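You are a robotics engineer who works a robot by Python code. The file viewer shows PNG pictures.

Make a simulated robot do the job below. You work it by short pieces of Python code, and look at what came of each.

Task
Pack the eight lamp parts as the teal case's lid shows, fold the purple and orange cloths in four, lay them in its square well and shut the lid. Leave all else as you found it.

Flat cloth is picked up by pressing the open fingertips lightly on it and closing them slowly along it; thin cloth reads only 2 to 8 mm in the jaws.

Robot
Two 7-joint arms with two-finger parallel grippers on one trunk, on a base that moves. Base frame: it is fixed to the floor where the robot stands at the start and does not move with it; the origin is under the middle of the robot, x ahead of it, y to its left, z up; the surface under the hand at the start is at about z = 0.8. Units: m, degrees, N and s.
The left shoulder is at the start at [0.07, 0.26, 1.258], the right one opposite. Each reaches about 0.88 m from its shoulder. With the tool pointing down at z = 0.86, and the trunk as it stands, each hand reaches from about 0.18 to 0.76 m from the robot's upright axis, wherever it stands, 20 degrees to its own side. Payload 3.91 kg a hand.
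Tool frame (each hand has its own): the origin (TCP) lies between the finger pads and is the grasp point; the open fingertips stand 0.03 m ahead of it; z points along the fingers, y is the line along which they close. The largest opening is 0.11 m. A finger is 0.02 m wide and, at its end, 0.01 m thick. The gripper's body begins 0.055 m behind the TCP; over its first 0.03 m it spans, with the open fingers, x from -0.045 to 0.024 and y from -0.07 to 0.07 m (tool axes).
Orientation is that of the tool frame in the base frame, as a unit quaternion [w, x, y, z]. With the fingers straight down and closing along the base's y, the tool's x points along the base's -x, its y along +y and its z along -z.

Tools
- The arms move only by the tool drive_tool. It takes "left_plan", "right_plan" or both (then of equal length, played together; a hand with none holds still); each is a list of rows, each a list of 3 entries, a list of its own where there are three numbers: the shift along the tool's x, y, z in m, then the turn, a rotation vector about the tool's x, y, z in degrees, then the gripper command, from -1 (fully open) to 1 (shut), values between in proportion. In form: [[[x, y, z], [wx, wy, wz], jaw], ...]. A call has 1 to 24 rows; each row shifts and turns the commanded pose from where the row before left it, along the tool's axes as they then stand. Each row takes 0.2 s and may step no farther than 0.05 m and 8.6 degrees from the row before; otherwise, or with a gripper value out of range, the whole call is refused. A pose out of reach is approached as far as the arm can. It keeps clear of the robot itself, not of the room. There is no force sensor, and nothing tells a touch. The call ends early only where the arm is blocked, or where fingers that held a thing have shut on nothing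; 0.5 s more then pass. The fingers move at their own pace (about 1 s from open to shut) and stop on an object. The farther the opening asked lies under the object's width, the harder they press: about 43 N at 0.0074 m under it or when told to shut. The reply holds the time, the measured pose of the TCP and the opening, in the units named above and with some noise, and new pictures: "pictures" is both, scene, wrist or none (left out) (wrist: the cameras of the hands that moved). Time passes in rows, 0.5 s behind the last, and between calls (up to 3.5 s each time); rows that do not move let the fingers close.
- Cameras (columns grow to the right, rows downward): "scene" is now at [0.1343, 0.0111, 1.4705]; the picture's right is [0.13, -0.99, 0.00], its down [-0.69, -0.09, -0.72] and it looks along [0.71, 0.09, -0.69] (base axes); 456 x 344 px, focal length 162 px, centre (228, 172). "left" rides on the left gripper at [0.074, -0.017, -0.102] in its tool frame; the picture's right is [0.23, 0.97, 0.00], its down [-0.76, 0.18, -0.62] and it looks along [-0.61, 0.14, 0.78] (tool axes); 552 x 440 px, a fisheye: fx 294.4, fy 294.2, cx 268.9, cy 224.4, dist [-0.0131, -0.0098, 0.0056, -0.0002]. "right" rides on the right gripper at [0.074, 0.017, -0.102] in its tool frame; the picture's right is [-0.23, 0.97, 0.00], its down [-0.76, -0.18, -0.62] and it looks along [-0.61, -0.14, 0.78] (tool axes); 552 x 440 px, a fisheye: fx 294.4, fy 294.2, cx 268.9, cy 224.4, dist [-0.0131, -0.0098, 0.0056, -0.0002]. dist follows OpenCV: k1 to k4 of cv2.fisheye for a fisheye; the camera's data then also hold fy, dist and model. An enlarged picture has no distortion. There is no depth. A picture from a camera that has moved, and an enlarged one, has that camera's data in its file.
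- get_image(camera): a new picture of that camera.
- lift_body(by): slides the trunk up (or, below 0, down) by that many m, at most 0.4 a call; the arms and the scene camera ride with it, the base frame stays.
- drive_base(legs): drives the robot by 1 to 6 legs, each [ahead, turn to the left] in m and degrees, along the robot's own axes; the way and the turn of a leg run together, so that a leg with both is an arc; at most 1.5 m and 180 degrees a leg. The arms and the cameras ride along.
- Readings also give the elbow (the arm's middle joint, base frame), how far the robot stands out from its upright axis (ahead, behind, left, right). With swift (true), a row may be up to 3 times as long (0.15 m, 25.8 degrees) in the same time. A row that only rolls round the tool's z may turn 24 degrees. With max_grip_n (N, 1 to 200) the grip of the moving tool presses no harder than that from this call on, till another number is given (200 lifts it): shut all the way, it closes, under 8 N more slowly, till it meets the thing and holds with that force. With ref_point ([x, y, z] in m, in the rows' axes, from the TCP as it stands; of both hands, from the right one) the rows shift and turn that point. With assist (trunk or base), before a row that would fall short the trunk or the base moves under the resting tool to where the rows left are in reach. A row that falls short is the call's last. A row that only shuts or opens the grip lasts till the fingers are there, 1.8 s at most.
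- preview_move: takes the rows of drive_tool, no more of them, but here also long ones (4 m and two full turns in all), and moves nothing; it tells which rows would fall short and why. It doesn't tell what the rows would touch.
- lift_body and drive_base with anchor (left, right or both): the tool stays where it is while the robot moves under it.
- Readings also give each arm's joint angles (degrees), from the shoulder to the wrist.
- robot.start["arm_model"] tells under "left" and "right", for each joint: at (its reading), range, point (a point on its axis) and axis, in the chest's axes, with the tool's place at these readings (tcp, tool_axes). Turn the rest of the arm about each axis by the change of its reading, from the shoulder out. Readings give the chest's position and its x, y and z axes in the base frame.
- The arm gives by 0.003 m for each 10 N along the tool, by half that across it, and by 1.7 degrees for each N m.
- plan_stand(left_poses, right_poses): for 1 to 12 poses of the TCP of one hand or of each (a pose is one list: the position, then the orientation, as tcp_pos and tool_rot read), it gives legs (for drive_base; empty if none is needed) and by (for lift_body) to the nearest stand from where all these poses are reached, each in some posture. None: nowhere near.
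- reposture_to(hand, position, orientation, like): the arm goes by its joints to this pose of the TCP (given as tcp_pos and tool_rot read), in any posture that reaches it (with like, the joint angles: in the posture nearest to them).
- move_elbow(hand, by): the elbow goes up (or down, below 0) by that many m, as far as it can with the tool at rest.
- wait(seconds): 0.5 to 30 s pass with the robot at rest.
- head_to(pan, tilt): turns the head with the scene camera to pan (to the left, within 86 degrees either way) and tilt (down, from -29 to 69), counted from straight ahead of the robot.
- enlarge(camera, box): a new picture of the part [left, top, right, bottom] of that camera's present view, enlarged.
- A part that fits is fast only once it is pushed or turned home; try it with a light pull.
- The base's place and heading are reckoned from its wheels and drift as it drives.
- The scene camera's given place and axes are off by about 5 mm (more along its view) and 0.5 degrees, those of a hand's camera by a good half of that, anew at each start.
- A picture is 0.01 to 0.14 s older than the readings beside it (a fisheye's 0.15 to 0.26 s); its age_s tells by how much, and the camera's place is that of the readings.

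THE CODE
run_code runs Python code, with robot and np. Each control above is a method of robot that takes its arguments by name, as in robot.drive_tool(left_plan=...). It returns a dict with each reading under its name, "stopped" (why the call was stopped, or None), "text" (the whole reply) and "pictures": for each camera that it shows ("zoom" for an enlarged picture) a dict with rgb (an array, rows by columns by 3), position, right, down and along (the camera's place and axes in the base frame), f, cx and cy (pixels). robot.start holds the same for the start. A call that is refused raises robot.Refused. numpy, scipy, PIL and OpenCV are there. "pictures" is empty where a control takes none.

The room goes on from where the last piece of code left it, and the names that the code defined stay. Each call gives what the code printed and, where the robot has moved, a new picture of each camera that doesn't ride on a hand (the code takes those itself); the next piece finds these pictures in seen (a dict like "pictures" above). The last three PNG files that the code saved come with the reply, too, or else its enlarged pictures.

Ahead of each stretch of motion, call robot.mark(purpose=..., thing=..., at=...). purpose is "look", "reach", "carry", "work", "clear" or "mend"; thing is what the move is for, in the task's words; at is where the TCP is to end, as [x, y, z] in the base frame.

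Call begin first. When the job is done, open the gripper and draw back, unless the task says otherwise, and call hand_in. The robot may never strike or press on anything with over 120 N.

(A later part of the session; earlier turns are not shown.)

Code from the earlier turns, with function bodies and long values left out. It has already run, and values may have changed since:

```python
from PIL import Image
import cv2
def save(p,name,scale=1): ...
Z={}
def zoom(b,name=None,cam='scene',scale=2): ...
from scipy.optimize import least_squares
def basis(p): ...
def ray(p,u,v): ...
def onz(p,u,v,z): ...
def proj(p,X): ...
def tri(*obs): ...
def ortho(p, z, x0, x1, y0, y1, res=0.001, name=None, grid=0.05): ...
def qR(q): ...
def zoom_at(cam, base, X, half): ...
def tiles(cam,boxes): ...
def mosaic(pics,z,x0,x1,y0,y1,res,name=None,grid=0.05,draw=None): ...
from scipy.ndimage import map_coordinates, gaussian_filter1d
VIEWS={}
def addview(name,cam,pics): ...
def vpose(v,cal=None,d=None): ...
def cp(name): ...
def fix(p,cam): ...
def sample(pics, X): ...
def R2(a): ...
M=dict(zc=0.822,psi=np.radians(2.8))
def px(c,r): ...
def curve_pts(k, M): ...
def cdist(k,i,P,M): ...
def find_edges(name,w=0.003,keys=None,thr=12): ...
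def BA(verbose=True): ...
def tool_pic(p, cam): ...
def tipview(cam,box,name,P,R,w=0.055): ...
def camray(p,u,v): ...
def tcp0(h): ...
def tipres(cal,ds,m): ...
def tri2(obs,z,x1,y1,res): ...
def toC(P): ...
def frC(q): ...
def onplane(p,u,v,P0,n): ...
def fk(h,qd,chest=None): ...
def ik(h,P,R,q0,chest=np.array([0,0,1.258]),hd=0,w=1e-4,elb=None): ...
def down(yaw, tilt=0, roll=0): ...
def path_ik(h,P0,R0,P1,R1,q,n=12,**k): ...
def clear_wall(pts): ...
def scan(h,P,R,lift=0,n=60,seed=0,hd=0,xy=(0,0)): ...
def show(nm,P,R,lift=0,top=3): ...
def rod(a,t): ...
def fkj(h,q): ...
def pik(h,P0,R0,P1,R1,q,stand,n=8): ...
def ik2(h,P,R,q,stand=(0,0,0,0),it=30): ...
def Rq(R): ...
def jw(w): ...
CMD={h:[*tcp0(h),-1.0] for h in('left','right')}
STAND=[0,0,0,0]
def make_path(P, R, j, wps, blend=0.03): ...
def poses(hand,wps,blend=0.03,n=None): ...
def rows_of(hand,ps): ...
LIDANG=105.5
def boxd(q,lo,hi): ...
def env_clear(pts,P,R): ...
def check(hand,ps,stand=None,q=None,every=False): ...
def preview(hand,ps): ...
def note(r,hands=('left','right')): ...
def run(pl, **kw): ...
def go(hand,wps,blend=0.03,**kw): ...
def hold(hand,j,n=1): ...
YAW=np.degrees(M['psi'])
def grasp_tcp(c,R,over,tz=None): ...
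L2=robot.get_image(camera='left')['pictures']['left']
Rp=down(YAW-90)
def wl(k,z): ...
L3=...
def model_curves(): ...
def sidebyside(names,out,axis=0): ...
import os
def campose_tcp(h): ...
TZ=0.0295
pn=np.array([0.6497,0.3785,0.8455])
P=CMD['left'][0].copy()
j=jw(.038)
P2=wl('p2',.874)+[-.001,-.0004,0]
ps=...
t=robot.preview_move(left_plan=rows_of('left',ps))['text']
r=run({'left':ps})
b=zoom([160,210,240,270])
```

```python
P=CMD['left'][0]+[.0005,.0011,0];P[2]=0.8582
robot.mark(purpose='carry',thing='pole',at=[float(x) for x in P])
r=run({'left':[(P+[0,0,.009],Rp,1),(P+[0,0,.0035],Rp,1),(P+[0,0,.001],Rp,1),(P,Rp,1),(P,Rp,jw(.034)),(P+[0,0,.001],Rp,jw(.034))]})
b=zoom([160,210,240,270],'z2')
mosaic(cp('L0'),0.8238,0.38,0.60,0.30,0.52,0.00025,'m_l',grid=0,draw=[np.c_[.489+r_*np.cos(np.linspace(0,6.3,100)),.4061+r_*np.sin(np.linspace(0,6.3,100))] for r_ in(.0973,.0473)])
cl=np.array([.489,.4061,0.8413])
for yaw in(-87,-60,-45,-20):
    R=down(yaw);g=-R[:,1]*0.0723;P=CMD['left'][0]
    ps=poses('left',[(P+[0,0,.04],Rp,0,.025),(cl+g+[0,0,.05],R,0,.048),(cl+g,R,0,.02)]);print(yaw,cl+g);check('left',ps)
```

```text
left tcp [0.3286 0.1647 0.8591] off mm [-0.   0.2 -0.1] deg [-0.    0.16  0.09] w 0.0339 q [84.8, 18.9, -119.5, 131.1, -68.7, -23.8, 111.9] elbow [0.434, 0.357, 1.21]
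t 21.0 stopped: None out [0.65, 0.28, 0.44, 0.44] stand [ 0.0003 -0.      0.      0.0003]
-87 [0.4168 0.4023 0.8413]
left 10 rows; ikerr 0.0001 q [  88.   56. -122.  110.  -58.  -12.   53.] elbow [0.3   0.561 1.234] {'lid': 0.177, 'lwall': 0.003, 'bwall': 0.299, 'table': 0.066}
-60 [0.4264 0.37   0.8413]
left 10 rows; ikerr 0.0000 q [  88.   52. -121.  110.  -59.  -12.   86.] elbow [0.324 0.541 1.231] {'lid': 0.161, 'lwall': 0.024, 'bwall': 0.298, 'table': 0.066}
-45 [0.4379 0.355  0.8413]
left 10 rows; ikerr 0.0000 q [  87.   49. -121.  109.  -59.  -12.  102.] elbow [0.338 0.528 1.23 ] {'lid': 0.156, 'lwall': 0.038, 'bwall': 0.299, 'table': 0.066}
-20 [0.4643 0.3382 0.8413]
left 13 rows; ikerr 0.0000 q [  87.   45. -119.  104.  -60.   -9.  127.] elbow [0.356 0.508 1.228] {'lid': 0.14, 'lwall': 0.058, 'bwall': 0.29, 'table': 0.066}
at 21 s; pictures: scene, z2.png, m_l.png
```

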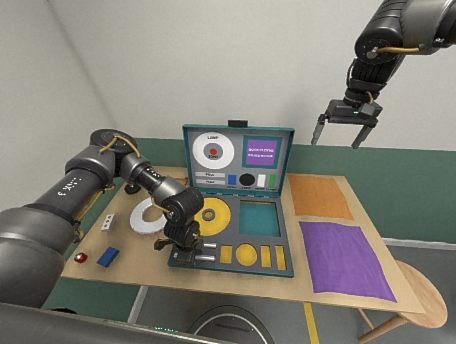

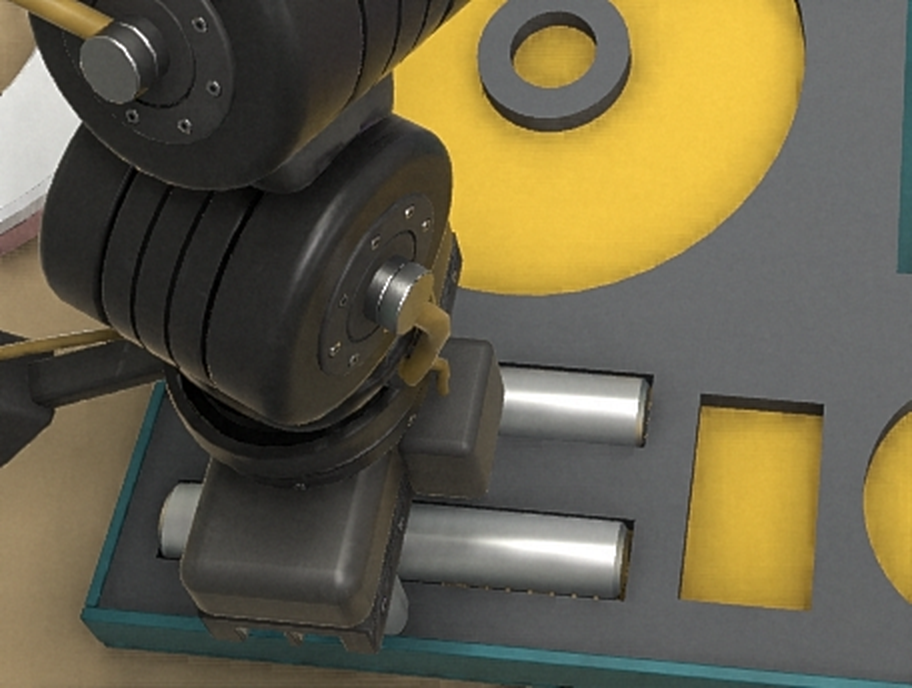

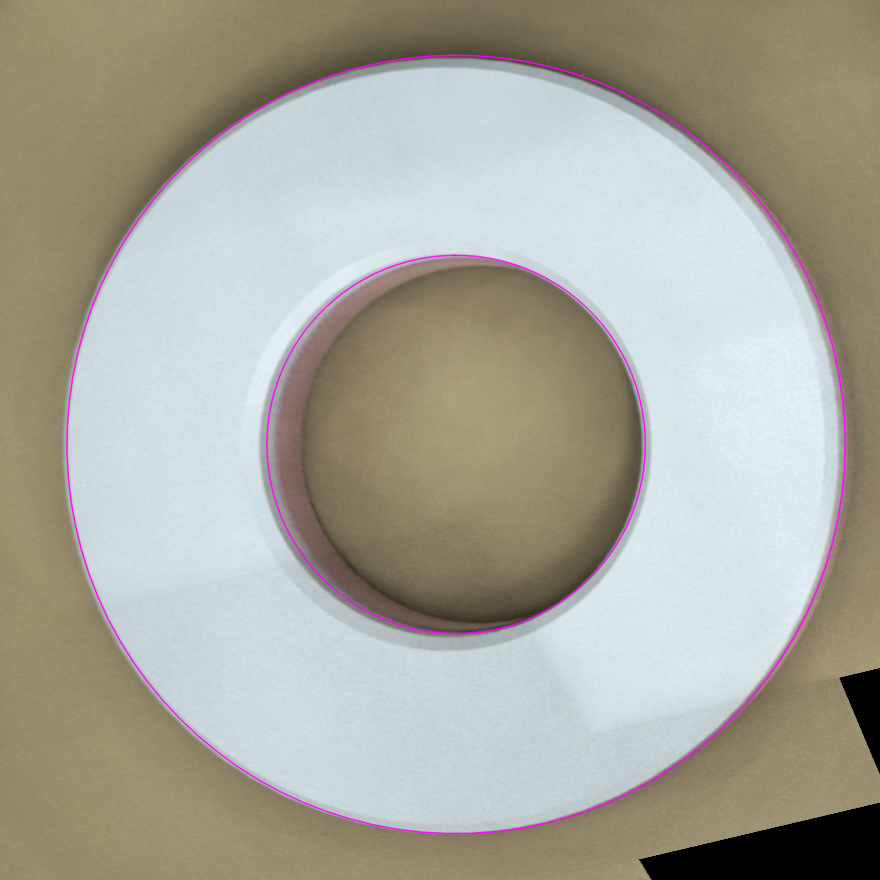

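```python
def circ_edges(pics,c,r,z,w,sign,n=120,thr=4,score=None):
    t=np.linspace(0,2*np.pi,n,endpoint=False);N=np.c_[np.cos(t),np.sin(t)];s=np.arange(-w,w,0.0001)*sign
    X=np.concatenate([(np.array(c)+N*r)[:,None]+N[:,None]*s[None,:,None],np.full((n,len(s),1),z)],2)
    col,f=sample(pics,X);o=[]
    for j in np.where(f>0)[0]:
        cc=gaussian_filter1d(col[j],2,axis=0);g=cc[:8].mean(0)
        if score and not score(g): continue
        d=np.linalg.norm(cc-g,axis=1);a=np.where(d>thr*1.7)[0]
        if len(a)==0 or a[0]<9 or a[0]>len(s)-4: continue
        pk=d[a[0]:a[0]+8].max();b=np.where(d>pk/2)[0][0]
        o.append(X[j,b]-pics[0]['position'])
    return np.array(pics[0]['position']),np.array(o)
def fit_circles(sets,c,rs,z,fixz=False):
    def f(x):
        r=[]
        for k,(o,d) in sets:
            if len(d)==0: continue
            P=o[:2]+d[:,:2]*((x[2]-o[2])/d[:,2])[:,None];r.append(np.linalg.norm(P-x[:2],axis=1)-x[3+k])
        r.append([(x[2]-z)*(10 if fixz else 0.01)])
        return np.concatenate(r)
    s=least_squares(f,np.r_[c,z,rs],loss='cauchy',f_scale=0.0003,x_scale=0.001)
    return s.x,np.median(abs(s.fun))*1e3,len(s.fun)
wh=lambda g:g.min()>150
sets=[]
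for n in('S0','L0'):
    sets+=[(0,circ_edges(cp(n),[.4885,.4075],.0945,.8245,.004,1,thr=6,score=wh)),(1,circ_edges(cp(n),[.4885,.4075],.051,.8245,.004,-1,thr=6,score=wh))]
print(fit_circles(sets,[.4885,.4075],[.0945,.051],.8245))
```

```text
(array([0.4887, 0.4075, 0.8261, 0.094 , 0.051 ]), np.float64(0.14959113063701956), 480)
at 21 s; pictures: none, as the robot has not moved
```

```python
Rl=down(-25);g=-Rl[:,1]*0.0725;pl=np.array([.4887,.4075,0.843])+g;P=CMD['left'][0].copy();j=jw(.07)
ps=poses('left',[(P+[0.002,0.004,.035],Rp,jw(.034),.02),(pl+[0,0,.05],Rl,j,.048),(pl,Rl,j,.015)],blend=0.025);q=check('left',ps)
def ok(pl):
    t=robot.preview_move(**{h+'_plan':rows_of(h,p)[:24] for h,p in pl.items()})['text']
    if 'every row' not in t: print(t)
    assert 'every row' in t
ok({'left':ps})
robot.mark(purpose='reach',thing='lamp',at=[float(x) for x in pl])
r=run({'left':ps});r=run({'left':hold('left',1)},max_grip_n=32)
assert 0.044<r['left_grip_width']<0.054 and not r['stopped']
P2=wl('lampw',.884)+g
ps=poses('left',[(pl+[0,0,.055],Rl,1,.02),(P2+[0,.0,.016],Rl,1,.04),(P2,Rl,1,.012)],blend=0.025);check('left',ps);ok({'left':ps})
robot.mark(purpose='carry',thing='lamp',at=[float(x) for x in wl('lampw',.859)+g])
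r=run({'left':ps})
L5=robot.get_image(camera='left')['pictures']['left'];save(L5,'l1.png',2)
zoom([170,185,250,245],'z2')
```

```text
left 14 rows; ikerr 0.0001 q [  87.   46. -119.  105.  -60.  -10.  122.] elbow [0.352 0.512 1.229] {'lid': 0.148, 'lwall': 0.053, 'bwall': 0.293, 'table': 0.068}
left tcp [0.4582 0.3421 0.8434] off mm [0.1 0.3 0.4] deg [-0.2   0.16 -0.07] w 0.0697 q [86.8, 45.9, -119.1, 105.0, -60.0, -9.6, 121.9] elbow [0.3521, 0.513, 1.229]
t 24.3 stopped: None out [0.65, 0.28, 0.59, 0.44] stand [0.0002 0.0001 0.     0.0021]
left tcp [0.4579 0.342  0.8431] off mm [-0.2  0.2  0.1] deg [-0.2   0.16 -0.07] w 0.0517 q [86.8, 45.9, -119.0, 105.0, -59.9, -9.6, 121.9] elbow [0.351, 0.513, 1.229]
t 25.7 stopped: None out [0.65, 0.28, 0.59, 0.44] stand [0.0003 0.0001 0.     0.0021]
left 11 rows; ikerr 0.0001 q [  88.   11. -111.   97.  -69.   -4.  151.] elbow [0.447 0.301 1.238] {'lid': 0.109, 'lwall': 0.052, 'bwall': 0.283, 'table': 0.078}
left tcp [0.481  0.0876 0.8835] off mm [-0.4  0.4 -0.5] deg [-0.11  0.02 -0.07] w 0.0517 q [88.7, 10.6, -112.0, 97.3, -67.9, -4.0, 151.0] elbow [0.447, 0.301, 1.24]
t 28.3 stopped: None out [0.65, 0.28, 0.37, 0.44] stand [0.0006 0.0005 0.0057 0.0021]
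at 28 s; pictures: scene, l1.png, z2.png
```

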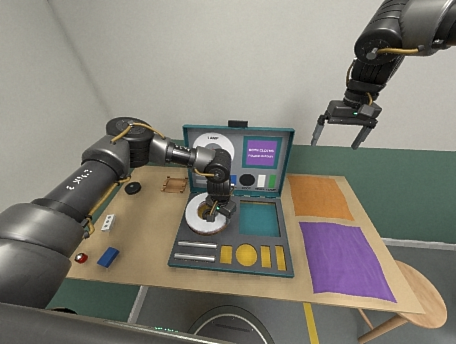

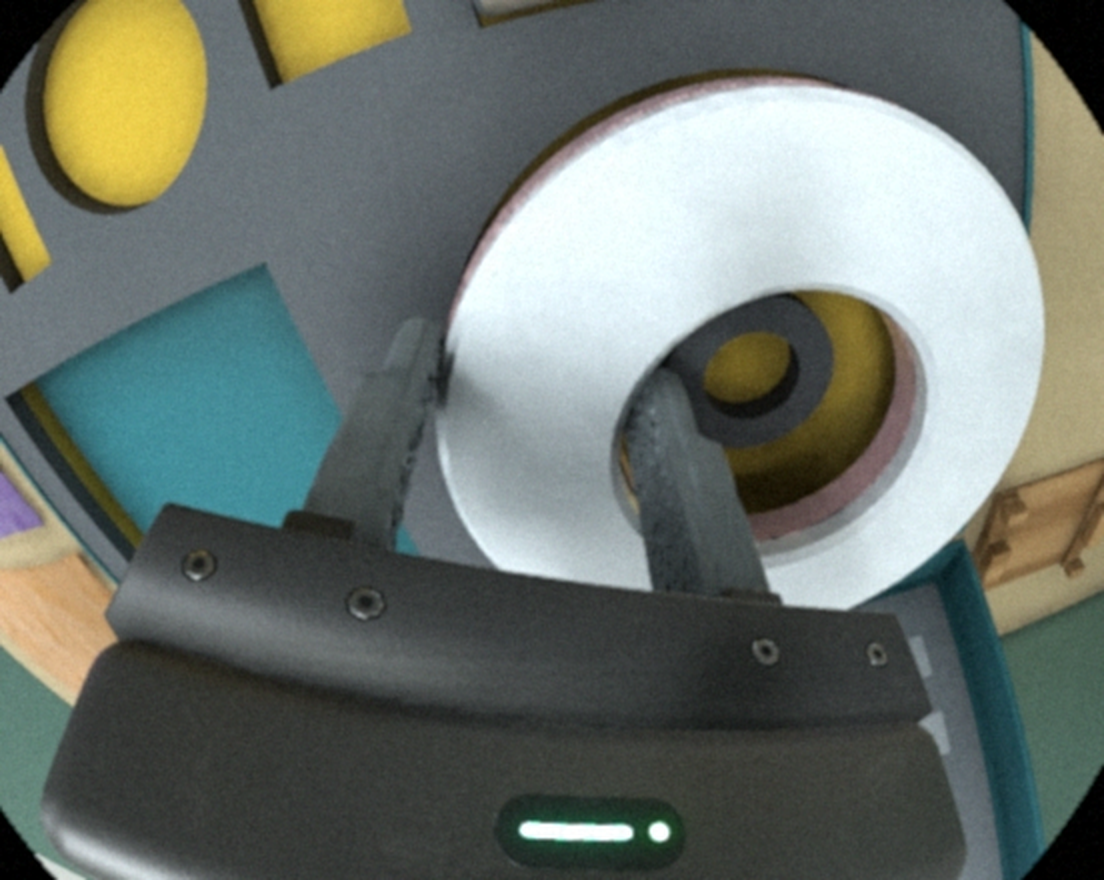

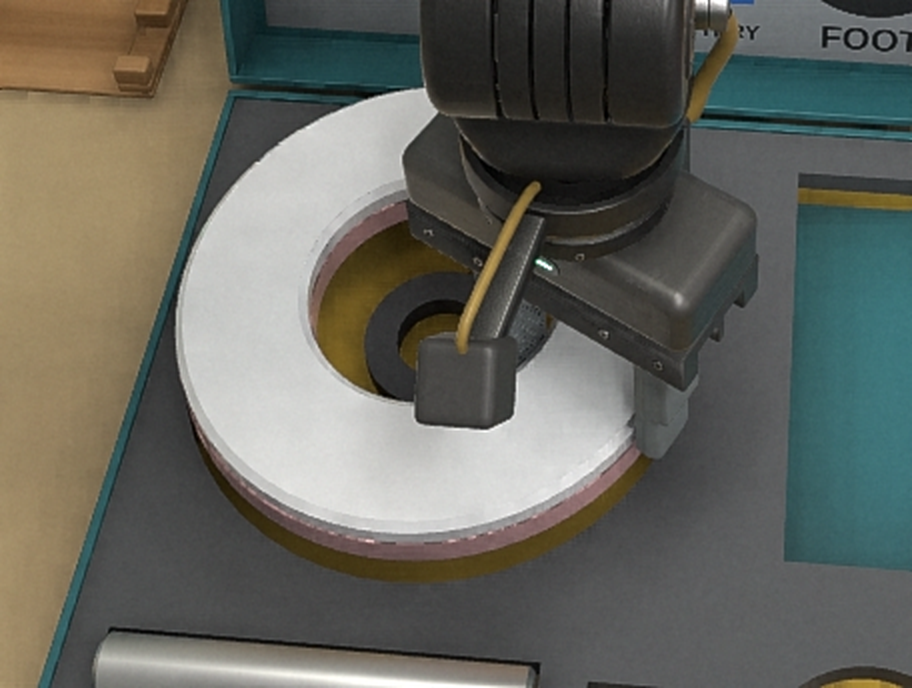

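```python
addview('L5','left',tiles('left',[(10,0,130,120),(100,0,220,110),(0,120,190,290),(210,90,340,290),(260,25,400,160),(380,30,530,180),(300,130,470,290),(400,150,530,310)]))
print(find_edges('L5',0.002,['footw','batw','sq','bin','remw']));BA()
def fit_ring(sets,c,rs,z):
    def f(x):
        n=np.array([x[3],x[4],1.]);n/=np.linalg.norm(n);r=[]
        for k,(o,d) in sets:
            if len(d)==0: continue
            P=o+d*(((x[:3]-o)@n)/(d@n))[:,None];r.append(np.linalg.norm(P-x[:3],axis=1)-rs[k])
        return np.concatenate(r)
    s=least_squares(f,np.r_[c,z,0,0],loss='cauchy',f_scale=0.0003,x_scale=0.001);return s.x,np.median(abs(s.fun))*1e3,len(s.fun)
c=wl('lampw',0)[:2];sets=[]
for pics in(cp('L5'),[fix(Z['z2'],'scene')]):
    sets+=[(0,circ_edges(pics,c,.094,.8665,.005,1,thr=6,score=wh)),(1,circ_edges(pics,c,.051,.8665,.005,-1,thr=6,score=wh))]
x=fit_ring(sets,c,[.094,.051],.8665);print(x,c,np.degrees(x[0][3:]))
t=np.linspace(0,6.3,100)
mosaic(cp('L5'),x[0][2],0.40,0.62,0.04,0.26,0.00025,'m_l',grid=0,draw=[np.c_[x[0][0]+r_*np.cos(t),x[0][1]+r_*np.sin(t)] for r_ in(.094,.051)])
```

```text
99
S0 342 med mm 0.07 d [ 0.0119 -0.0554  0.0062] [-0.0125 -0.0153  0.001 ]
L0 217 med mm 0.07 d [ 0.0385 -0.2226  0.0959] [-0.0139  0.0433  0.0554]
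R0 235 med mm 0.06 d [ 0.1863 -0.0671  0.0139] [-0.0029 -0.0073 -0.0182]
L3 132 med mm 0.05 d [ 0.0793  0.252  -0.0177] [-0.0319 -0.0462 -0.029 ]
L4 64 med mm 0.11 d [ 0.0558 -0.6996 -0.0136] [ 0.0384 -0.0146 -0.0558]
L5 99 med mm 0.07 d [-0.5851  0.5008 -0.1211] [ 0.0086 -0.0204 -0.0099]
scene [ 0.762  -3.5458  1.2211] [-0.3129 -0.3822  0.0262]
left [-0.2547 -3.4021 -4.6056] [-0.0162 -0.0642 -0.2568]
right [ 2.9805 -0.2971  1.551 ] [-0.0248 -0.1287  0.0934]
{'zc': 0.8293, 'psi': 0.0508, 'bin_x': 0.5118, 'bin_y': 0.153, 'bin_r': 0.0171, 'bout_x': 0.5117, 'bout_y': 0.153, 'bout_r': 0.0299, 'lampw_x': 0.5118, 'lampw_y': 0.1529, 'lampw_r': 0.0991, 'footw_x': 0.3656, 'footw_y': -0.0247, 'footw_r': 0.0401, 'sq_x': 0.5283, 'sq_y': -0.0696, 'sq_a': 0.17, 'sq_b': 0.1701, 'p1_x': 0.3759, 'p1_y': 0.1661, 'p1_a': 0.0244, 'p1_b': 0.1521, 'p2_x': 0.329, 'p2_y': 0.1638, 'p2_a': 0.0243, 'p2_b': 0.1522, 'batw_x': 0.3567, 'batw_y': 0.0511, 'batw_a': 0.0643, 'batw_b': 0.0424, 'remw_x': 0.3693, 'remw_y': -0.0967, 'remw_a': 0.0764, 'remw_b': 0.0346, 'clw_x': 0.372, 'clw_y': -0.1507, 'clw_a': 0.0865, 'clw_b': 0.0305, 'tz': 0.0269, 'tw': 0.0096, 'to': 0.0553}
(array([ 0.5117,  0.1521,  0.8679, -0.0072,  0.0034]), np.float64(0.16474654558965712), 289) [0.5118 0.1529] [-0.4137  0.197 ]
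at 28 s; pictures: m_l.png
```

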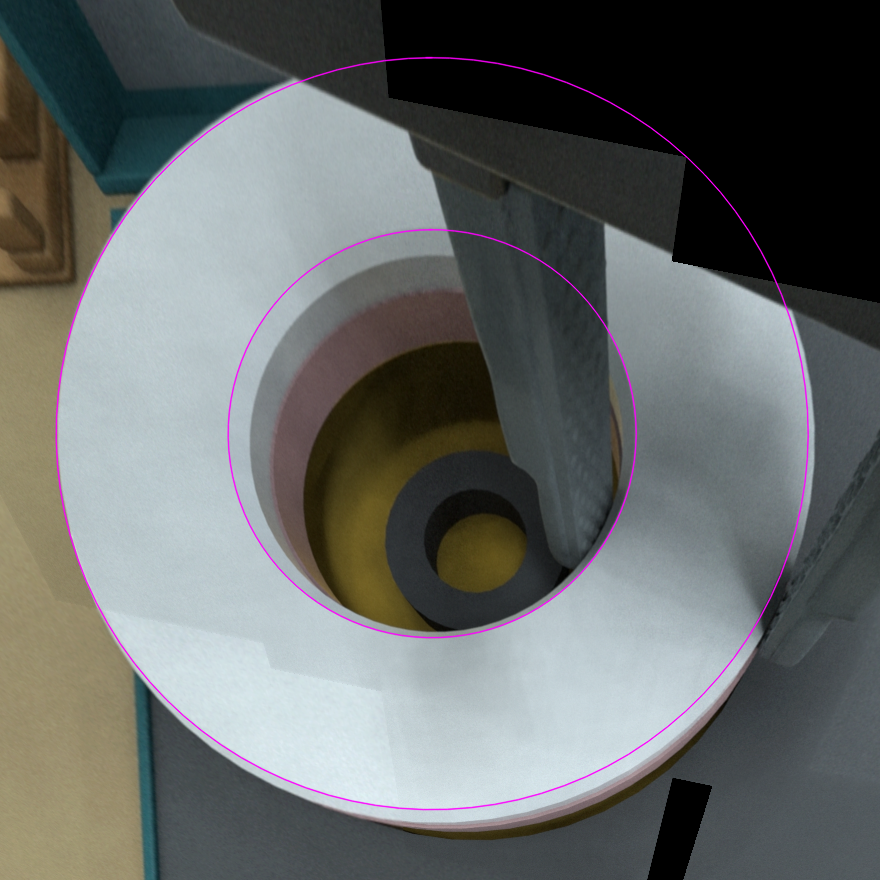

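```python
P=CMD['left'][0]+[.0001,.0008,0];P[2]=0.8585
robot.mark(purpose='carry',thing='lamp',at=[float(x) for x in P])
r=run({'left':[(P+[0,0,.018],Rl,1),(P+[0,0,.010],Rl,1),(P+[0,0,.004],Rl,1),(P+[0,0,.001],Rl,1),(P,Rl,1)]})
if r['left_tcp_pos'][2]<0.8605:
    r=run({'left':[(P,Rl,jw(.066)),(P+[0,0,.001],Rl,jw(.066))]})
z=zoom([170,185,250,245],'z2')
sets=[]
for pics in([fix(p,'left') for p in tiles('left',[(210,20,400,290),(330,30,530,290)])],[fix(z,'scene')]):
    sets+=[(0,circ_edges(pics,c,.094,.8425,.004,1,thr=6,score=wh)),(1,circ_edges(pics,c,.051,.8425,.004,-1,thr=6,score=wh))]
print(fit_ring(sets,c,[.094,.051],.8425))
```

```text
left tcp [0.4813 0.0878 0.8601] off mm [-0.2 -0.2  1.6] deg [-0.06  0.25 -0.18] w 0.0517 q [86.1, 10.1, -113.1, 94.6, -66.5, -5.5, 148.8] elbow [0.446, 0.299, 1.222]
t 29.6 stopped: None out [0.65, 0.28, 0.37, 0.44] stand [ 0.0001 -0.      0.      0.0022]
left tcp [0.4815 0.0876 0.8592] off mm [ 0.  -0.4 -0.3] deg [-0.2   0.16 -0.18] w 0.0656 q [86.0, 10.1, -113.1, 94.5, -66.4, -5.5, 148.7] elbow [0.446, 0.299, 1.221]
t 30.7 stopped: None out [0.65, 0.28, 0.37, 0.44] stand [ 0.0003 -0.0001  0.      0.0021]
(array([ 0.5118,  0.1527,  0.8445,  0.0016, -0.001 ]), np.float64(0.29939992150057604), 288)
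at 31 s; pictures: scene, z2.png
```

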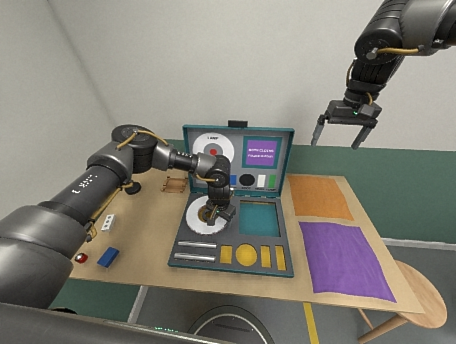

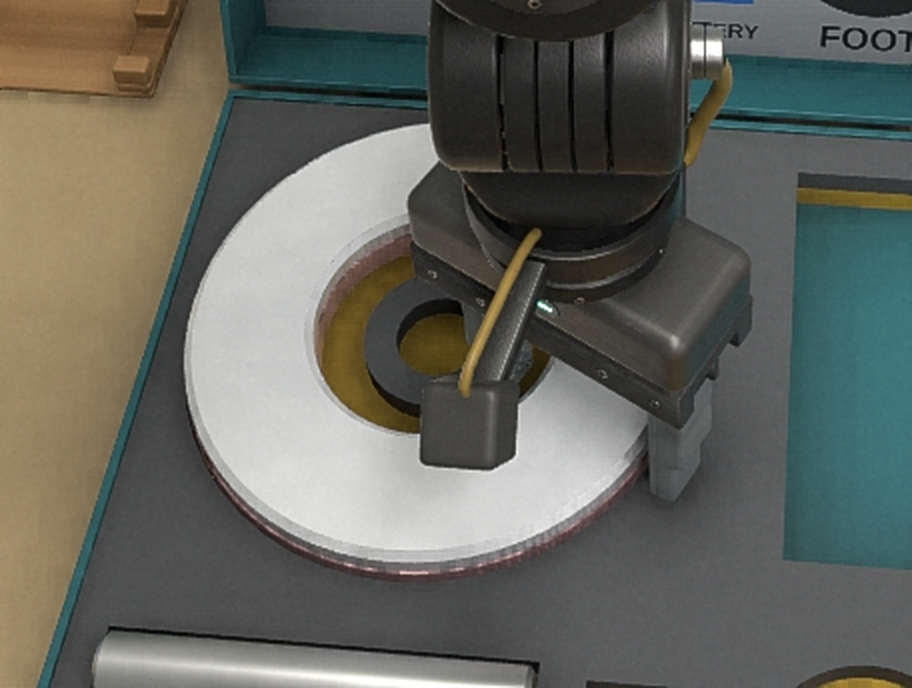

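```python
def box_edges(lo,hi):
    import itertools
    V=np.array(list(itertools.product(*zip(lo,hi))));E=[]
    for i in range(8):
        for k in(1,2,4):
            if not i&k:E.append(V[[i,i|k]])
    return E
def overlay(p,segs,name,scale=2,gamma=1):
    im=cv2.resize((255*(p['rgb']/255.)**gamma).astype(np.uint8),None,fx=scale,fy=scale,interpolation=cv2.INTER_CUBIC)
    for s in segs: cv2.polylines(im,[np.round((proj(p,np.array(s))*scale-0.5)*16).astype(np.int32)],False,(255,0,255),1,cv2.LINE_AA,4)
    Image.fromarray(im).save(name+'.png')
GB=[([-.018,-.052,-.075],[.018,.052,-.057]),([-.024,-.055,-.108],[.024,.055,-.075]),([-.047,-.02,-.11],[-.024,.02,-.075])]
t=np.linspace(0,2*np.pi,40)
def gsegs(P,R,s=-1):
    o=[P+e@R.T for b in GB for e in box_edges(*b)]
    o+=[P+np.c_[.042*np.cos(t),.042*np.sin(t),-.13+0*t]@R.T]
    return o
overlay(fix(Z['s_gr'],'scene'),gsegs(*tcp0('right')),'a1')
overlay(fix(Z['z2'],'scene'),gsegs(*CMD['left'][:2]),'a2')
# clamp box fit in the first look
p=cp('L1')[0]
def clamp_pts(x):
    cx_,cy_,th,L,W,H1,H2=x;R=np.eye(3);R[:2,:2]=R2(th)
    loc=np.array([[-L/2,W/2,0],[-L/2,W/2,H1],[-L/2,W/2,H2],[-L/2,-W/2,H2],[L/2,-W/2,H2],[L/2,W/2,H1],[L/2,-W/2,H1]])
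    return loc@R.T+[cx_,cy_,0.802]
obs=np.array([[139,515],[122,648],[98,797],[333,880],[978,645],[752,362],[975,487]])/2
s=least_squares(lambda x:np.r_[(proj(p,clamp_pts(x))-obs).ravel(),(x[3]-.084)*3000,(x[4]-.028)*3000],[.70,.237,1.0,.084,.028,.013,.026],x_scale=0.001);CL=s.x;print(CL,np.degrees(CL[2]),s.fun.round(1))
def clamp_segs(x):
    cx_,cy_,th,L,W,H1,H2=x;R=np.eye(3);R[:2,:2]=R2(th)
    return [e@R.T+[cx_,cy_,.802] for b in[([-L/2,-W/2,0],[L/2,W/2,H1]),([L/2-.007,-W/2,H1],[L/2,W/2,H2]),([-L/2,-W/2,H1],[-L/2+.007,W/2,H2])] for e in box_edges(*b)]
overlay(p,clamp_segs(CL),'a3',gamma=0.6,scale=1.6)
```

```text
[0.6995 0.2389 0.9936 0.0824 0.0271 0.0139 0.0288] 56.9292171689947 [-3.4  1.7 -2.3  1.5  1.4  1.2  1.6 -0.6  0.2 -0.4  0.7 -0.2  1.4 -1.4
 -4.7 -2.8]
at 31 s; pictures: a1.png, a2.png, a3.png
```

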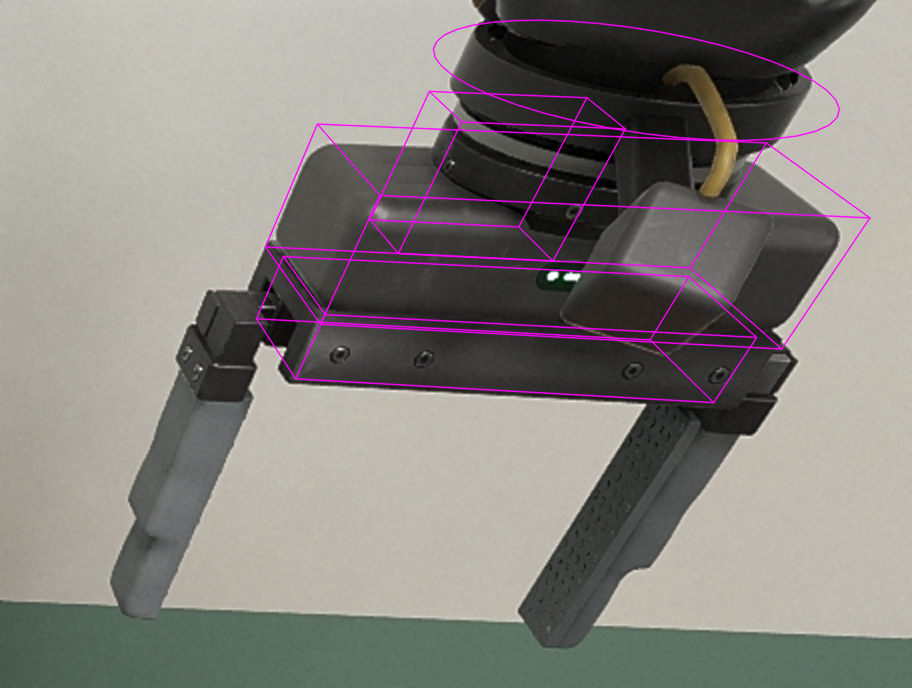

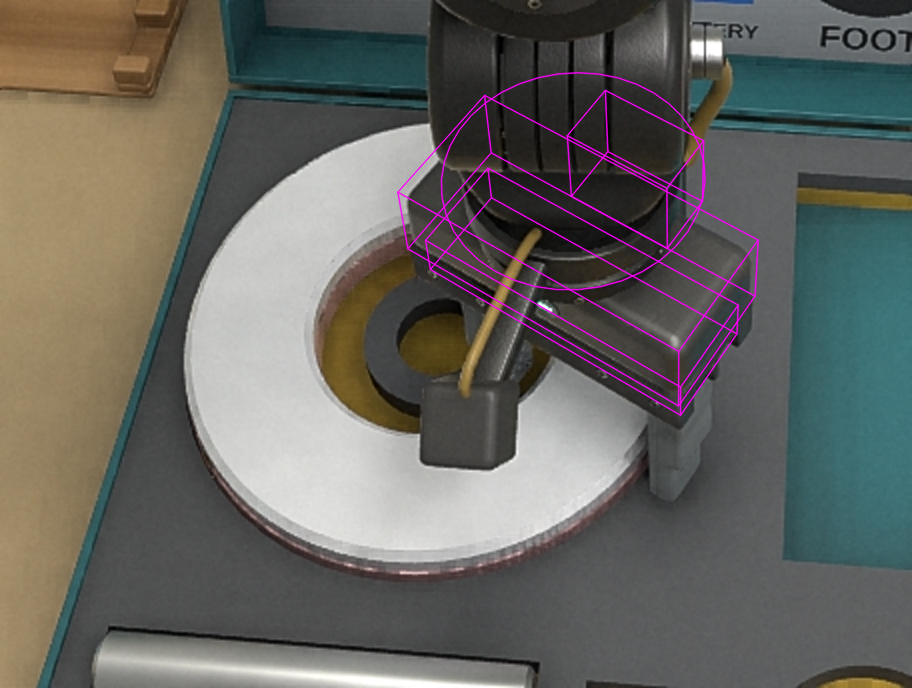

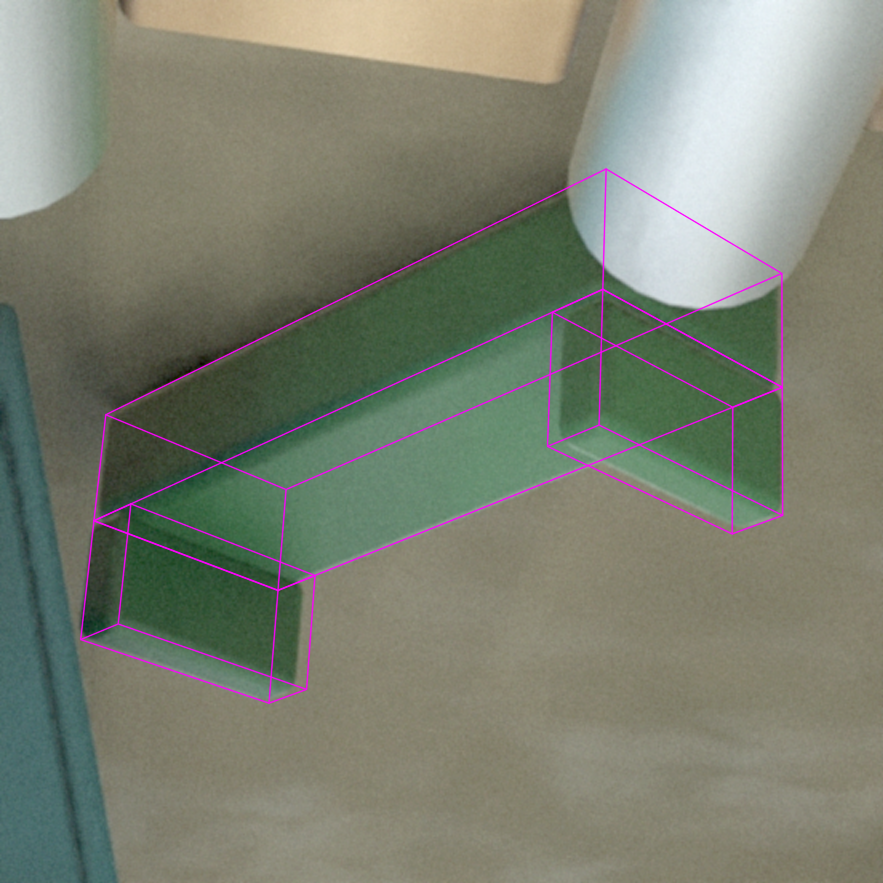

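```python
def box_pts(lo,hi,s=0.008):
    ax=[np.linspace(a,b,max(2,int(np.ceil((b-a)/s))+1)) for a,b in zip(lo,hi)]
    G=np.stack(np.meshgrid(*ax,indexing='ij'),-1).reshape(-1,3)
    return G[((G==np.array(lo))|(G==np.array(hi))).any(1)]
def grip_pts(w,s=-1):
    o=[box_pts([-.024,-.056,-.108],[.024,.056,-.055]),box_pts([-.047,-.025,-.112],[-.024,.025,-.073]),box_pts([.062,s*.017-.018,-.135],[.108,s*.017+.018,-.09])]
    t=np.linspace(0,2*np.pi,24,endpoint=False)
    for z in(-.115,-.135,-.15): o.append(np.c_[.042*np.cos(t),.042*np.sin(t),z+0*t])
    f=[]
    for g in(-1,1):
        f+=[box_pts([-.01,w/2,0],[.01,w/2+.01,TZ])*[1,g,1],box_pts([-.01,w/2,-.07],[.01,w/2+.016,0])*[1,g,1]]
    return np.concatenate(o),np.concatenate(f)
def lid_d(X,ang=None):
    a=np.radians(ang or LIDANG);d=X-[0.117,0,0.829];q=np.c_[-d[:,0]*np.cos(a)+d[:,2]*np.sin(a),X[:,1],d[:,0]*np.sin(a)+d[:,2]*np.cos(a)]
    return np.minimum(boxd(q,[0,-.335,0],[.329,.1145,.038]),boxd(q,[.32,-.145,.01],[.355,-.075,.03]))
rk=toC(np.array([[.625,.316,0],[.732,.441,0]]));print(rk)
def fine_clear(P,R,w,pts=None):
    b,f=grip_pts(w);X=toC(P+np.r_[b,f]@R.T);Xb=X[:len(b)]
    c=dict(lid=lid_d(X).min(),bwall=(0.318-X[:,0]).min(),lwall=(0.5115-X[:,1]).min(),rack=boxd(X,[.122,.155,.8],[.236,.28,.826]).min(),tip=X[:,2].min()-.802)
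    W=toC(np.array([P-R[:,2]*.19]+([] if pts is None else[pts[4],(pts[4]+pts[3])/2])));c['wlid']=(lid_d(W)-.056).min();c['wwall']=(0.318-W[:,0]-.052).min()
    return c
ax=np.array([np.cos(CL[2]),np.sin(CL[2]),0]);cc=np.array([CL[0],CL[1],.802])
def clamp_grasp(dl,tau,phi,s,tipz=0.003,w=.045):
    R=down(np.degrees(CL[2])-180+dl,tau,phi);C=cc+ax*s+[0,0,.012]
    # put the pad's centre line through C and the lowest finger corner at tipz
    _,f=grip_pts(w);lo=(f@R.T)[:,2].min();d=(.802+tipz-lo-C[2])/(-R[2,2])
    return C-R[:,2]*d,R
for dl,tau,phi in[(0,25,0),(0,30,-5),(0,25,-10),(10,25,0),(10,30,-5),(10,25,-5),(15,30,0),(15,35,0),(20,30,0),(20,35,0),(10,35,-8)]:
    P,R=clamp_grasp(dl,tau,phi,.03);W=P-R[:,2]*.19
    print(dl,tau,phi,P.round(3),'reach %.3f'%np.hypot(W[0]-.07,W[1]-.26),{k:round(float(v),3) for k,v in fine_clear(P,R,.045).items()})
```

```text
[[0.1214 0.1571 0.    ]
 [0.2346 0.2765 0.    ]]
0 25 0 [0.721 0.273 0.836] reach 0.700 {'lid': 0.006, 'bwall': 0.011, 'lwall': 0.257, 'rack': 0.017, 'tip': 0.003, 'wlid': 0.025, 'wwall': 0.003}
0 30 -5 [0.721 0.277 0.838] reach 0.697 {'lid': 0.013, 'bwall': 0.017, 'lwall': 0.242, 'rack': 0.014, 'tip': 0.003, 'wlid': 0.043, 'wwall': 0.008}
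0 25 -10 [0.718 0.277 0.841] reach 0.672 {'lid': 0.004, 'bwall': 0.033, 'lwall': 0.241, 'rack': 0.015, 'tip': 0.003, 'wlid': 0.03, 'wwall': 0.034}
10 25 0 [0.72  0.273 0.836] reach 0.687 {'lid': 0.003, 'bwall': 0.024, 'lwall': 0.247, 'rack': 0.021, 'tip': 0.003, 'wlid': 0.023, 'wwall': 0.017}
10 30 -5 [0.719 0.278 0.838] reach 0.680 {'lid': 0.008, 'bwall': 0.029, 'lwall': 0.234, 'rack': 0.018, 'tip': 0.003, 'wlid': 0.042, 'wwall': 0.026}
10 25 -5 [0.718 0.275 0.838] reach 0.671 {'lid': 0.0, 'bwall': 0.034, 'lwall': 0.241, 'rack': 0.02, 'tip': 0.003, 'wlid': 0.024, 'wwall': 0.033}
15 30 0 [0.72  0.276 0.836] reach 0.687 {'lid': 0.007, 'bwall': 0.025, 'lwall': 0.236, 'rack': 0.021, 'tip': 0.003, 'wlid': 0.04, 'wwall': 0.018}
15 35 0 [0.72  0.278 0.835] reach 0.695 {'lid': 0.016, 'bwall': 0.022, 'lwall': 0.23, 'rack': 0.018, 'tip': 0.003, 'wlid': 0.057, 'wwall': 0.012}
20 30 0 [0.719 0.276 0.836] reach 0.679 {'lid': 0.005, 'bwall': 0.031, 'lwall': 0.235, 'rack': 0.023, 'tip': 0.003, 'wlid': 0.04, 'wwall': 0.027}
20 35 0 [0.719 0.278 0.835] reach 0.685 {'lid': 0.013, 'bwall': 0.028, 'lwall': 0.228, 'rack': 0.02, 'tip': 0.003, 'wlid': 0.057, 'wwall': 0.022}
10 35 -8 [0.719 0.281 0.838] reach 0.679 {'lid': 0.017, 'bwall': 0.031, 'lwall': 0.224, 'rack': 0.014, 'tip': 0.003, 'wlid': 0.061, 'wwall': 0.029}
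at 31 s; pictures: none, as the robot has not moved
```

```python
p3=fix(L3,'left')
for uv in[(155,110),(60,130),(155,250),(0,420),(0,360),(150,190)]:
    print(uv,[onplane(p3,uv[0]/2,uv[1]/2,[0,y,0],np.array([0,1.,0])).round(2) for y in(0.08,0,-0.08)])
Pc,Rc=clamp_grasp(6,33,-5,.03,tipz=.007);print(Pc,fine_clear(Pc,Rc,.045))
q0=np.array([84.8, 27.8, -131.7, 34.1, -29.7, 51.7, 41.2]);Pa,Ra=np.array([.703,.385,.892]),down(YAW-90,27,-8)
def clamp_well_pose(P,R,flip,z=.819):
    th=M['psi']+(0 if flip else np.pi);Rz=rod([0,0,1],th-CL[2]);return wl('clw',z)+Rz@(P-cc),Rz@R
for sd in[(0,0,0,-.1),(0,0,0,-.2),(.03,0,0,-.1),(.05,0,0,-.05),(.05,0,0,-.12),(.07,0,0,0),(.07,0,0,-.06)]:
    q,e,pts=ik2('left',Pa,Ra,q0,sd);q,e,pts=pik('left',Pa,Ra,Pc,Rc,q,sd);q,e,pts=ik2('left',Pc,Rc,q,sd,it=200)
    print(sd,q.round(),round(e,4),pts[3].round(2),{k:round(float(v),3) for k,v in fine_clear(Pc,Rc,.045,pts).items() if k[0]=='w'})
    Pw,Rw=clamp_well_pose(Pc,Rc,True);Pm=np.array([.5,.3,.92])
    q,e,pts=pik('left',Pc,Rc,Pm,Rc,q,sd);q,e,pts=pik('left',Pm,Rc,Pw,Rw,q,sd,n=16);print('    well',Pw.round(3),q.round(),round(e,4),pts[3].round(2))
print(robot.plan_stand(left_poses=[[*map(float,Pc),*Rq(Rc)],[*map(float,Pw),*Rq(Rw)]])['text'])
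```

```text
(155, 110) [array([-0.21,  0.08,  0.15]), array([-0.48,  0.  , -0.26]), array([-0.76, -0.08, -0.66])]
(60, 130) [array([-0.28,  0.08,  0.31]), array([-0.59,  0.  , -0.02]), array([-0.89, -0.08, -0.34])]
(155, 250) [array([0.13, 0.08, 0.64]), array([0.02, 0.  , 0.48]), array([-0.09, -0.08,  0.32])]
(0, 420) [array([0.15, 0.08, 0.83]), array([ 0.06, -0.  ,  0.76]), array([-0.04, -0.08,  0.69])]
(0, 360) [array([0.12, 0.08, 0.79]), array([0. , 0. , 0.7]), array([-0.11, -0.08,  0.61])]
(150, 190) [array([0.04, 0.08, 0.52]), array([-0.1,  0. ,  0.3]), array([-0.25, -0.08,  0.08])]
[0.7215 0.2812 0.8415] {'lid': np.float64(0.01797293537243703), 'bwall': np.float64(0.02123149887808029), 'lwall': np.float64(0.23031808600539527), 'rack': np.float64(0.014634796740852505), 'tip': np.float64(0.007000000000000006), 'wlid': np.float64(0.055102422138680406), 'wwall': np.float64(0.012898157327475339)}
(0, 0, 0, -0.1) [  82.   11. -145.   11.  -16.   85.   38.] 0.0223 [0.44 0.34 1.1 ] {'wlid': 0.035, 'wwall': 0.013}
    well [ 0.419 -0.144  0.858] [  97.  -20. -121.   64.  -48.   51.   16.] 0.0001 [0.42 0.11 1.18]
(0, 0, 0, -0.2) [  96.   15. -145.   27.  -25.   82.   34.] 0.0201 [0.44 0.32 1.06] {'wlid': 0.012, 'wwall': 0.013}
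    well [ 0.419 -0.144  0.858] [ 108.  -17. -116.   70.  -48.   58.   22.] 0.0001 [0.41 0.12 1.15]
(0.03, 0, 0, -0.1) [  86.   13. -145.   21.  -28.   80.   27.] 0.0032 [0.47 0.33 1.11] {'wlid': 0.018, 'wwall': 0.013}
    well [ 0.419 -0.144  0.858] [  96.  -18. -117.   72.  -48.   45.   20.] 0.0001 [0.45 0.12 1.18]
(0.05, 0, 0, -0.05) [  83.   15. -143.   27.  -25.   74.   28.] 0.0001 [0.48 0.34 1.14] {'wlid': 0.023, 'wwall': 0.013}
    well [ 0.419 -0.144  0.858] [  93.  -19. -124.   74.  -40.   41.   24.] 0.0 [0.47 0.11 1.21]
(0.05, 0, 0, -0.12) [  94.   19. -142.   39.  -33.   71.   25.] 0.0001 [0.48 0.36 1.14] {'wlid': 0.023, 'wwall': 0.013}
    well [ 0.419 -0.144  0.858] [ 101.  -17. -120.   80.  -39.   45.   30.] 0.0 [0.47 0.12 1.19]
(0.07, 0, 0, 0) [  79.   16. -141.   28.  -24.   69.   26.] 0.0 [0.5  0.35 1.16] {'wlid': 0.026, 'wwall': 0.013}
    well [ 0.419 -0.144  0.858] [  86.  -20. -126.   72.  -40.   37.   22.] 0.0001 [0.48 0.11 1.22]
(0.07, 0, 0, -0.06) [  88.   21. -139.   42.  -32.   64.   24.] 0.0001 [0.5  0.37 1.17] {'wlid': 0.028, 'wwall': 0.013}
    well [ 0.419 -0.144  0.858] [  94.  -18. -122.   79.  -39.   38.   27.] 0.0 [0.49 0.12 1.21]
legs: [[0.225, 0.0]]
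by: 0.0
at 31 s; pictures: scene
```

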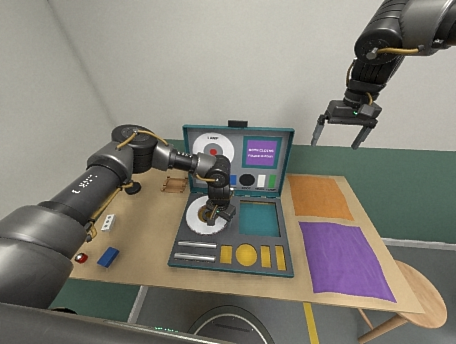

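```python
t=np.linspace(0,6.3,100)
def cir(c,r): return np.c_[c[0]+r*np.cos(t),c[1]+r*np.sin(t)]
def cyl_segs(c,r,zs): return [np.c_[cir(c,r),z+0*t] for z in zs]
cf=np.array([.6232,.5905])
mosaic(cp('S0'),0.8235,0.56,0.68,0.52,0.65,0.0002,'a',grid=0.01,draw=[cir(cf,.0385)])
mosaic(cp('L0'),0.8235,0.56,0.68,0.52,0.65,0.0002,'b',grid=0.01,draw=[cir(cf,.0385)])
sidebyside(['a','b'],'c',1);os.remove('a.png');os.remove('b.png')
Rf=down(40,17);pf=np.r_[cf,.8235-.011]-Rf[:,2]*TZ;P=CMD['left'][0].copy();j=jw(.095)
ps=poses('left',[(P+[0,0.002,.04],Rl,jw(.066),.02),([.54,.42,.925],down(10,10),j,.048),(pf-Rf[:,2]*.05,Rf,j,.04),(pf,Rf,j,.015)],blend=0.025);q=check('left',ps,every=True);print(fine_clear(pf,Rf,.095));preview('left',ps)
for yaw in(0,-30,-60,-90):
    Rw=down(yaw,17);pw=wl('footw',.84-.011)-Rw[:,2]*TZ
    q1,e,pts=pik('left',pf,Rf,pw,Rw,q,STAND,n=20);print(yaw,q1.round(),round(e,4),pts[3])
```

```text
[0.481 0.088 0.869] [  87.   10. -113.   96.  -67.   -5.  150.] 0.0001 [0.45 0.3  1.23] {'lid': np.float64(0.105), 'lwall': np.float64(0.276), 'bwall': np.float64(0.282), 'table': np.float64(0.094)}
[0.482 0.09  0.888] [  89.   11. -112.   98.  -69.   -4.  151.] 0.0 [0.45 0.3  1.24] {'lid': np.float64(0.11), 'lwall': np.float64(0.272), 'bwall': np.float64(0.282), 'table': np.float64(0.113)}
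[0.486 0.117 0.902] [  91.   15. -111.  101.  -69.   -4.  153.] 0.0 [0.44 0.33 1.25] {'lid': np.float64(0.11), 'lwall': np.float64(0.244), 'bwall': np.float64(0.279), 'table': np.float64(0.126)}
[0.494 0.162 0.905] [  91.   22. -112.  104.  -69.   -6.  153.] 0.0 [0.43 0.37 1.26] {'lid': np.float64(0.106), 'lwall': np.float64(0.201), 'bwall': np.float64(0.273), 'table': np.float64(0.129)}
[0.502 0.208 0.909] [  92.   28. -112.  105.  -68.   -7.  153.] 0.0 [0.42 0.41 1.26] {'lid': np.float64(0.103), 'lwall': np.float64(0.161), 'bwall': np.float64(0.268), 'table': np.float64(0.131)}
[0.51  0.253 0.912] [  93.   34. -113.  105.  -67.   -8.  152.] 0.0 [0.4  0.45 1.26] {'lid': np.float64(0.107), 'lwall': np.float64(0.124), 'bwall': np.float64(0.264), 'table': np.float64(0.134)}
[0.518 0.298 0.916] [  94.   40. -114.  105.  -66.   -8.  150.] 0.0 [0.38 0.48 1.27] {'lid': np.float64(0.106), 'lwall': np.float64(0.091), 'bwall': np.float64(0.26), 'table': np.float64(0.137)}
[0.526 0.343 0.919] [  94.   45. -114.  103.  -65.   -8.  148.] 0.0 [0.36 0.51 1.27] {'lid': np.float64(0.097), 'lwall': np.float64(0.062), 'bwall': np.float64(0.256), 'table': np.float64(0.14)}
[0.534 0.389 0.923] [  95.   50. -115.  100.  -64.   -8.  145.] 0.0 [0.33 0.53 1.27] {'lid': np.float64(0.102), 'lwall': np.float64(0.039), 'bwall': np.float64(0.244), 'table': np.float64(0.143)}
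[0.545 0.431 0.922] [  95.   53. -115.   95.  -63.   -7.  143.] 0.0 [0.32 0.55 1.27] {'lid': np.float64(0.123), 'lwall': np.float64(0.024), 'bwall': np.float64(0.228), 'table': np.float64(0.142)}
[0.559 0.466 0.914] [  94.   54. -115.   89.  -61.   -7.  144.] 0.0 [0.32 0.55 1.26] {'lid': np.float64(0.147), 'lwall': np.float64(0.021), 'bwall': np.float64(0.207), 'table': np.float64(0.133)}
[0.574 0.5   0.906] [  92.   54. -115.   82.  -59.   -7.  144.] 0.0 [0.32 0.55 1.26] {'lid': np.float64(0.172), 'lwall': np.float64(0.022), 'bwall': np.float64(0.187), 'table': np.float64(0.124)}
[0.588 0.535 0.898] [  90.   53. -116.   74.  -57.   -6.  145.] 0.0 [0.32 0.54 1.25] {'lid': np.float64(0.194), 'lwall': np.float64(0.026), 'bwall': np.float64(0.167), 'table': np.float64(0.115)}
[0.603 0.569 0.889] [  88.   51. -116.   64.  -55.   -3.  145.] 0.0001 [0.33 0.54 1.24] {'lid': np.float64(0.218), 'lwall': np.float64(0.033), 'bwall': np.float64(0.147), 'table': np.float64(0.102)}
[0.608 0.578 0.875] [  86.   49. -116.   60.  -53.   -2.  145.] 0.0 [0.34 0.53 1.23] {'lid': np.float64(0.224), 'lwall': np.float64(0.025), 'bwall': np.float64(0.141), 'table': np.float64(0.088)}
[0.612 0.581 0.861] [  84.   48. -116.   56.  -51.   -1.  144.] 0.0 [0.34 0.52 1.22] {'lid': np.float64(0.226), 'lwall': np.float64(0.022), 'bwall': np.float64(0.138), 'table': np.float64(0.075)}
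[0.615 0.584 0.848] [  82.   47. -117.   53.  -50.    1.  143.] 0.0 [0.35 0.52 1.21] {'lid': np.float64(0.225), 'lwall': np.float64(0.02), 'bwall': np.float64(0.134), 'table': np.float64(0.061)}
[0.617 0.585 0.841] [  81.   46. -117.   51.  -49.    2.  142.] 0.0 [0.35 0.51 1.2 ] {'lid': np.float64(0.225), 'lwall': np.float64(0.018), 'bwall': np.float64(0.132), 'table': np.float64(0.054)}
left 18 rows; ikerr 0.0001 q [  81.   46. -117.   51.  -49.    2.  142.] elbow [0.349 0.511 1.202] {'lid': 0.097, 'lwall': 0.018, 'bwall': 0.132, 'table': 0.054}
{'lid': np.float64(0.2234499472865039), 'bwall': np.float64(0.14218989631503987), 'lwall': np.float64(0.028568125739636963), 'rack': np.float64(0.09037260557690872), 'tip': np.float64(0.007576282952772573), 'wlid': np.float64(0.23482820319833725), 'wwall': np.float64(0.18368685654154174)}
every row is in reach
0 [ 55.   7. -85. 107. -82. -48. 170.] 0.0735 [0.3818 0.278  1.0443]
-30 [  71.   -0. -102.  113.  -82.  -38.  170.] 0.0125 [0.425  0.229  1.1291]
-60 [  82.    1. -115.  116.  -59.  -31.  138.] 0.0 [0.443  0.2399 1.1923]
-90 [  84.    5. -116.  113.  -50.  -20.  101.] 0.0 [0.4457 0.2629 1.2056]
at 31 s; pictures: scene, c.png
```

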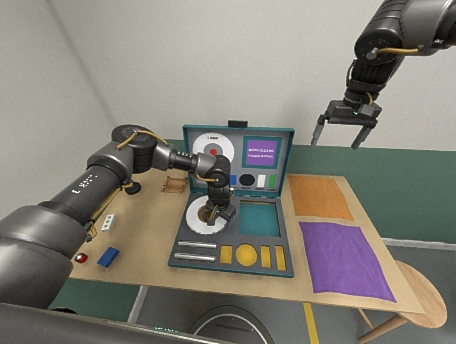

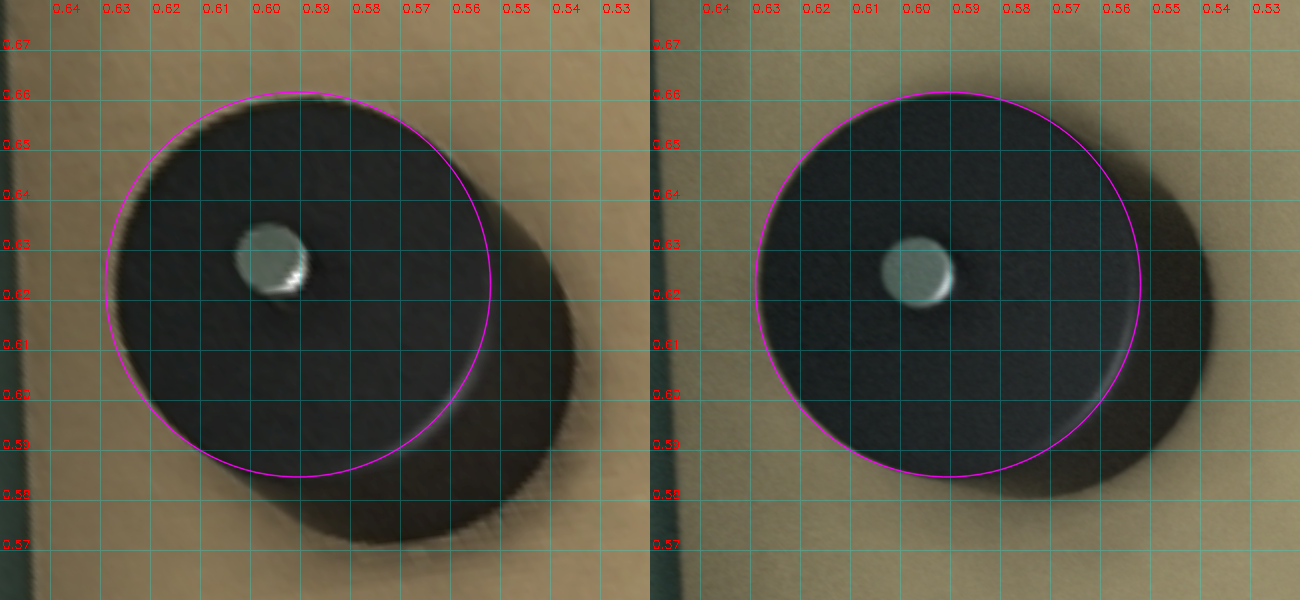

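```python
Rf=down(42,14);pf=np.r_[cf,.8235-.0108]-Rf[:,2]*TZ;P=CMD['left'][0].copy();j=jw(.095)
ps=poses('left',[(P+[0.002,0.002,.042],Rl,jw(.066),.02),([.555,.31,.915],down(2,5),j,.048),([.612,.46,.905],down(25,10),j,.048),(pf-Rf[:,2]*.045,Rf,j,.035),(pf,Rf,j,.015)],blend=0.025);q=check('left',ps);print(fine_clear(pf,Rf,.095));ok({'left':ps})
robot.mark(purpose='reach',thing='foot',at=[float(x) for x in pf])
r=run({'left':ps});r=run({'left':hold('left',1)},max_grip_n=30)
L6=robot.get_image(camera='left')['pictures']['left'];save(L6,'l1.png',2)
```

```text
left 18 rows; ikerr 0.0001 q [  81.   43. -117.   45.  -51.    7.  142.] elbow [0.36  0.498 1.198] {'lid': 0.054, 'lwall': 0.016, 'bwall': 0.127, 'table': 0.059}
{'lid': np.float64(0.22127360023227455), 'bwall': np.float64(0.1407075979663494), 'lwall': np.float64(0.02929829860030425), 'rack': np.float64(0.09229978466378448), 'tip': np.float64(0.008280781044003316), 'wlid': np.float64(0.23742786369678187), 'wwall': np.float64(0.17371000103388767)}
left tcp [0.6181 0.5863 0.8412] off mm [ 0.2  0.6 -0.1] deg [-0.01  0.23 -0.33] w 0.0946 q [80.5, 43.1, -115.7, 44.1, -52.5, 6.7, 140.7] elbow [0.359, 0.498, 1.196]
t 34.7 stopped: None out [0.67, 0.28, 0.64, 0.44] stand [ 0.0004  0.0002  0.     -0.0002]
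left tcp [0.6174 0.5859 0.8415] off mm [-0.5  0.2  0.2] deg [-0.11 -0.18 -0.22] w 0.0759 q [80.5, 43.7, -115.3, 45.4, -52.2, 5.7, 141.0] elbow [0.357, 0.502, 1.197]
t 35.7 stopped: None out [0.66, 0.28, 0.63, 0.44] stand [ 0.0003 -0.      0.0057 -0.0002]
at 36 s; pictures: scene, l1.png
```

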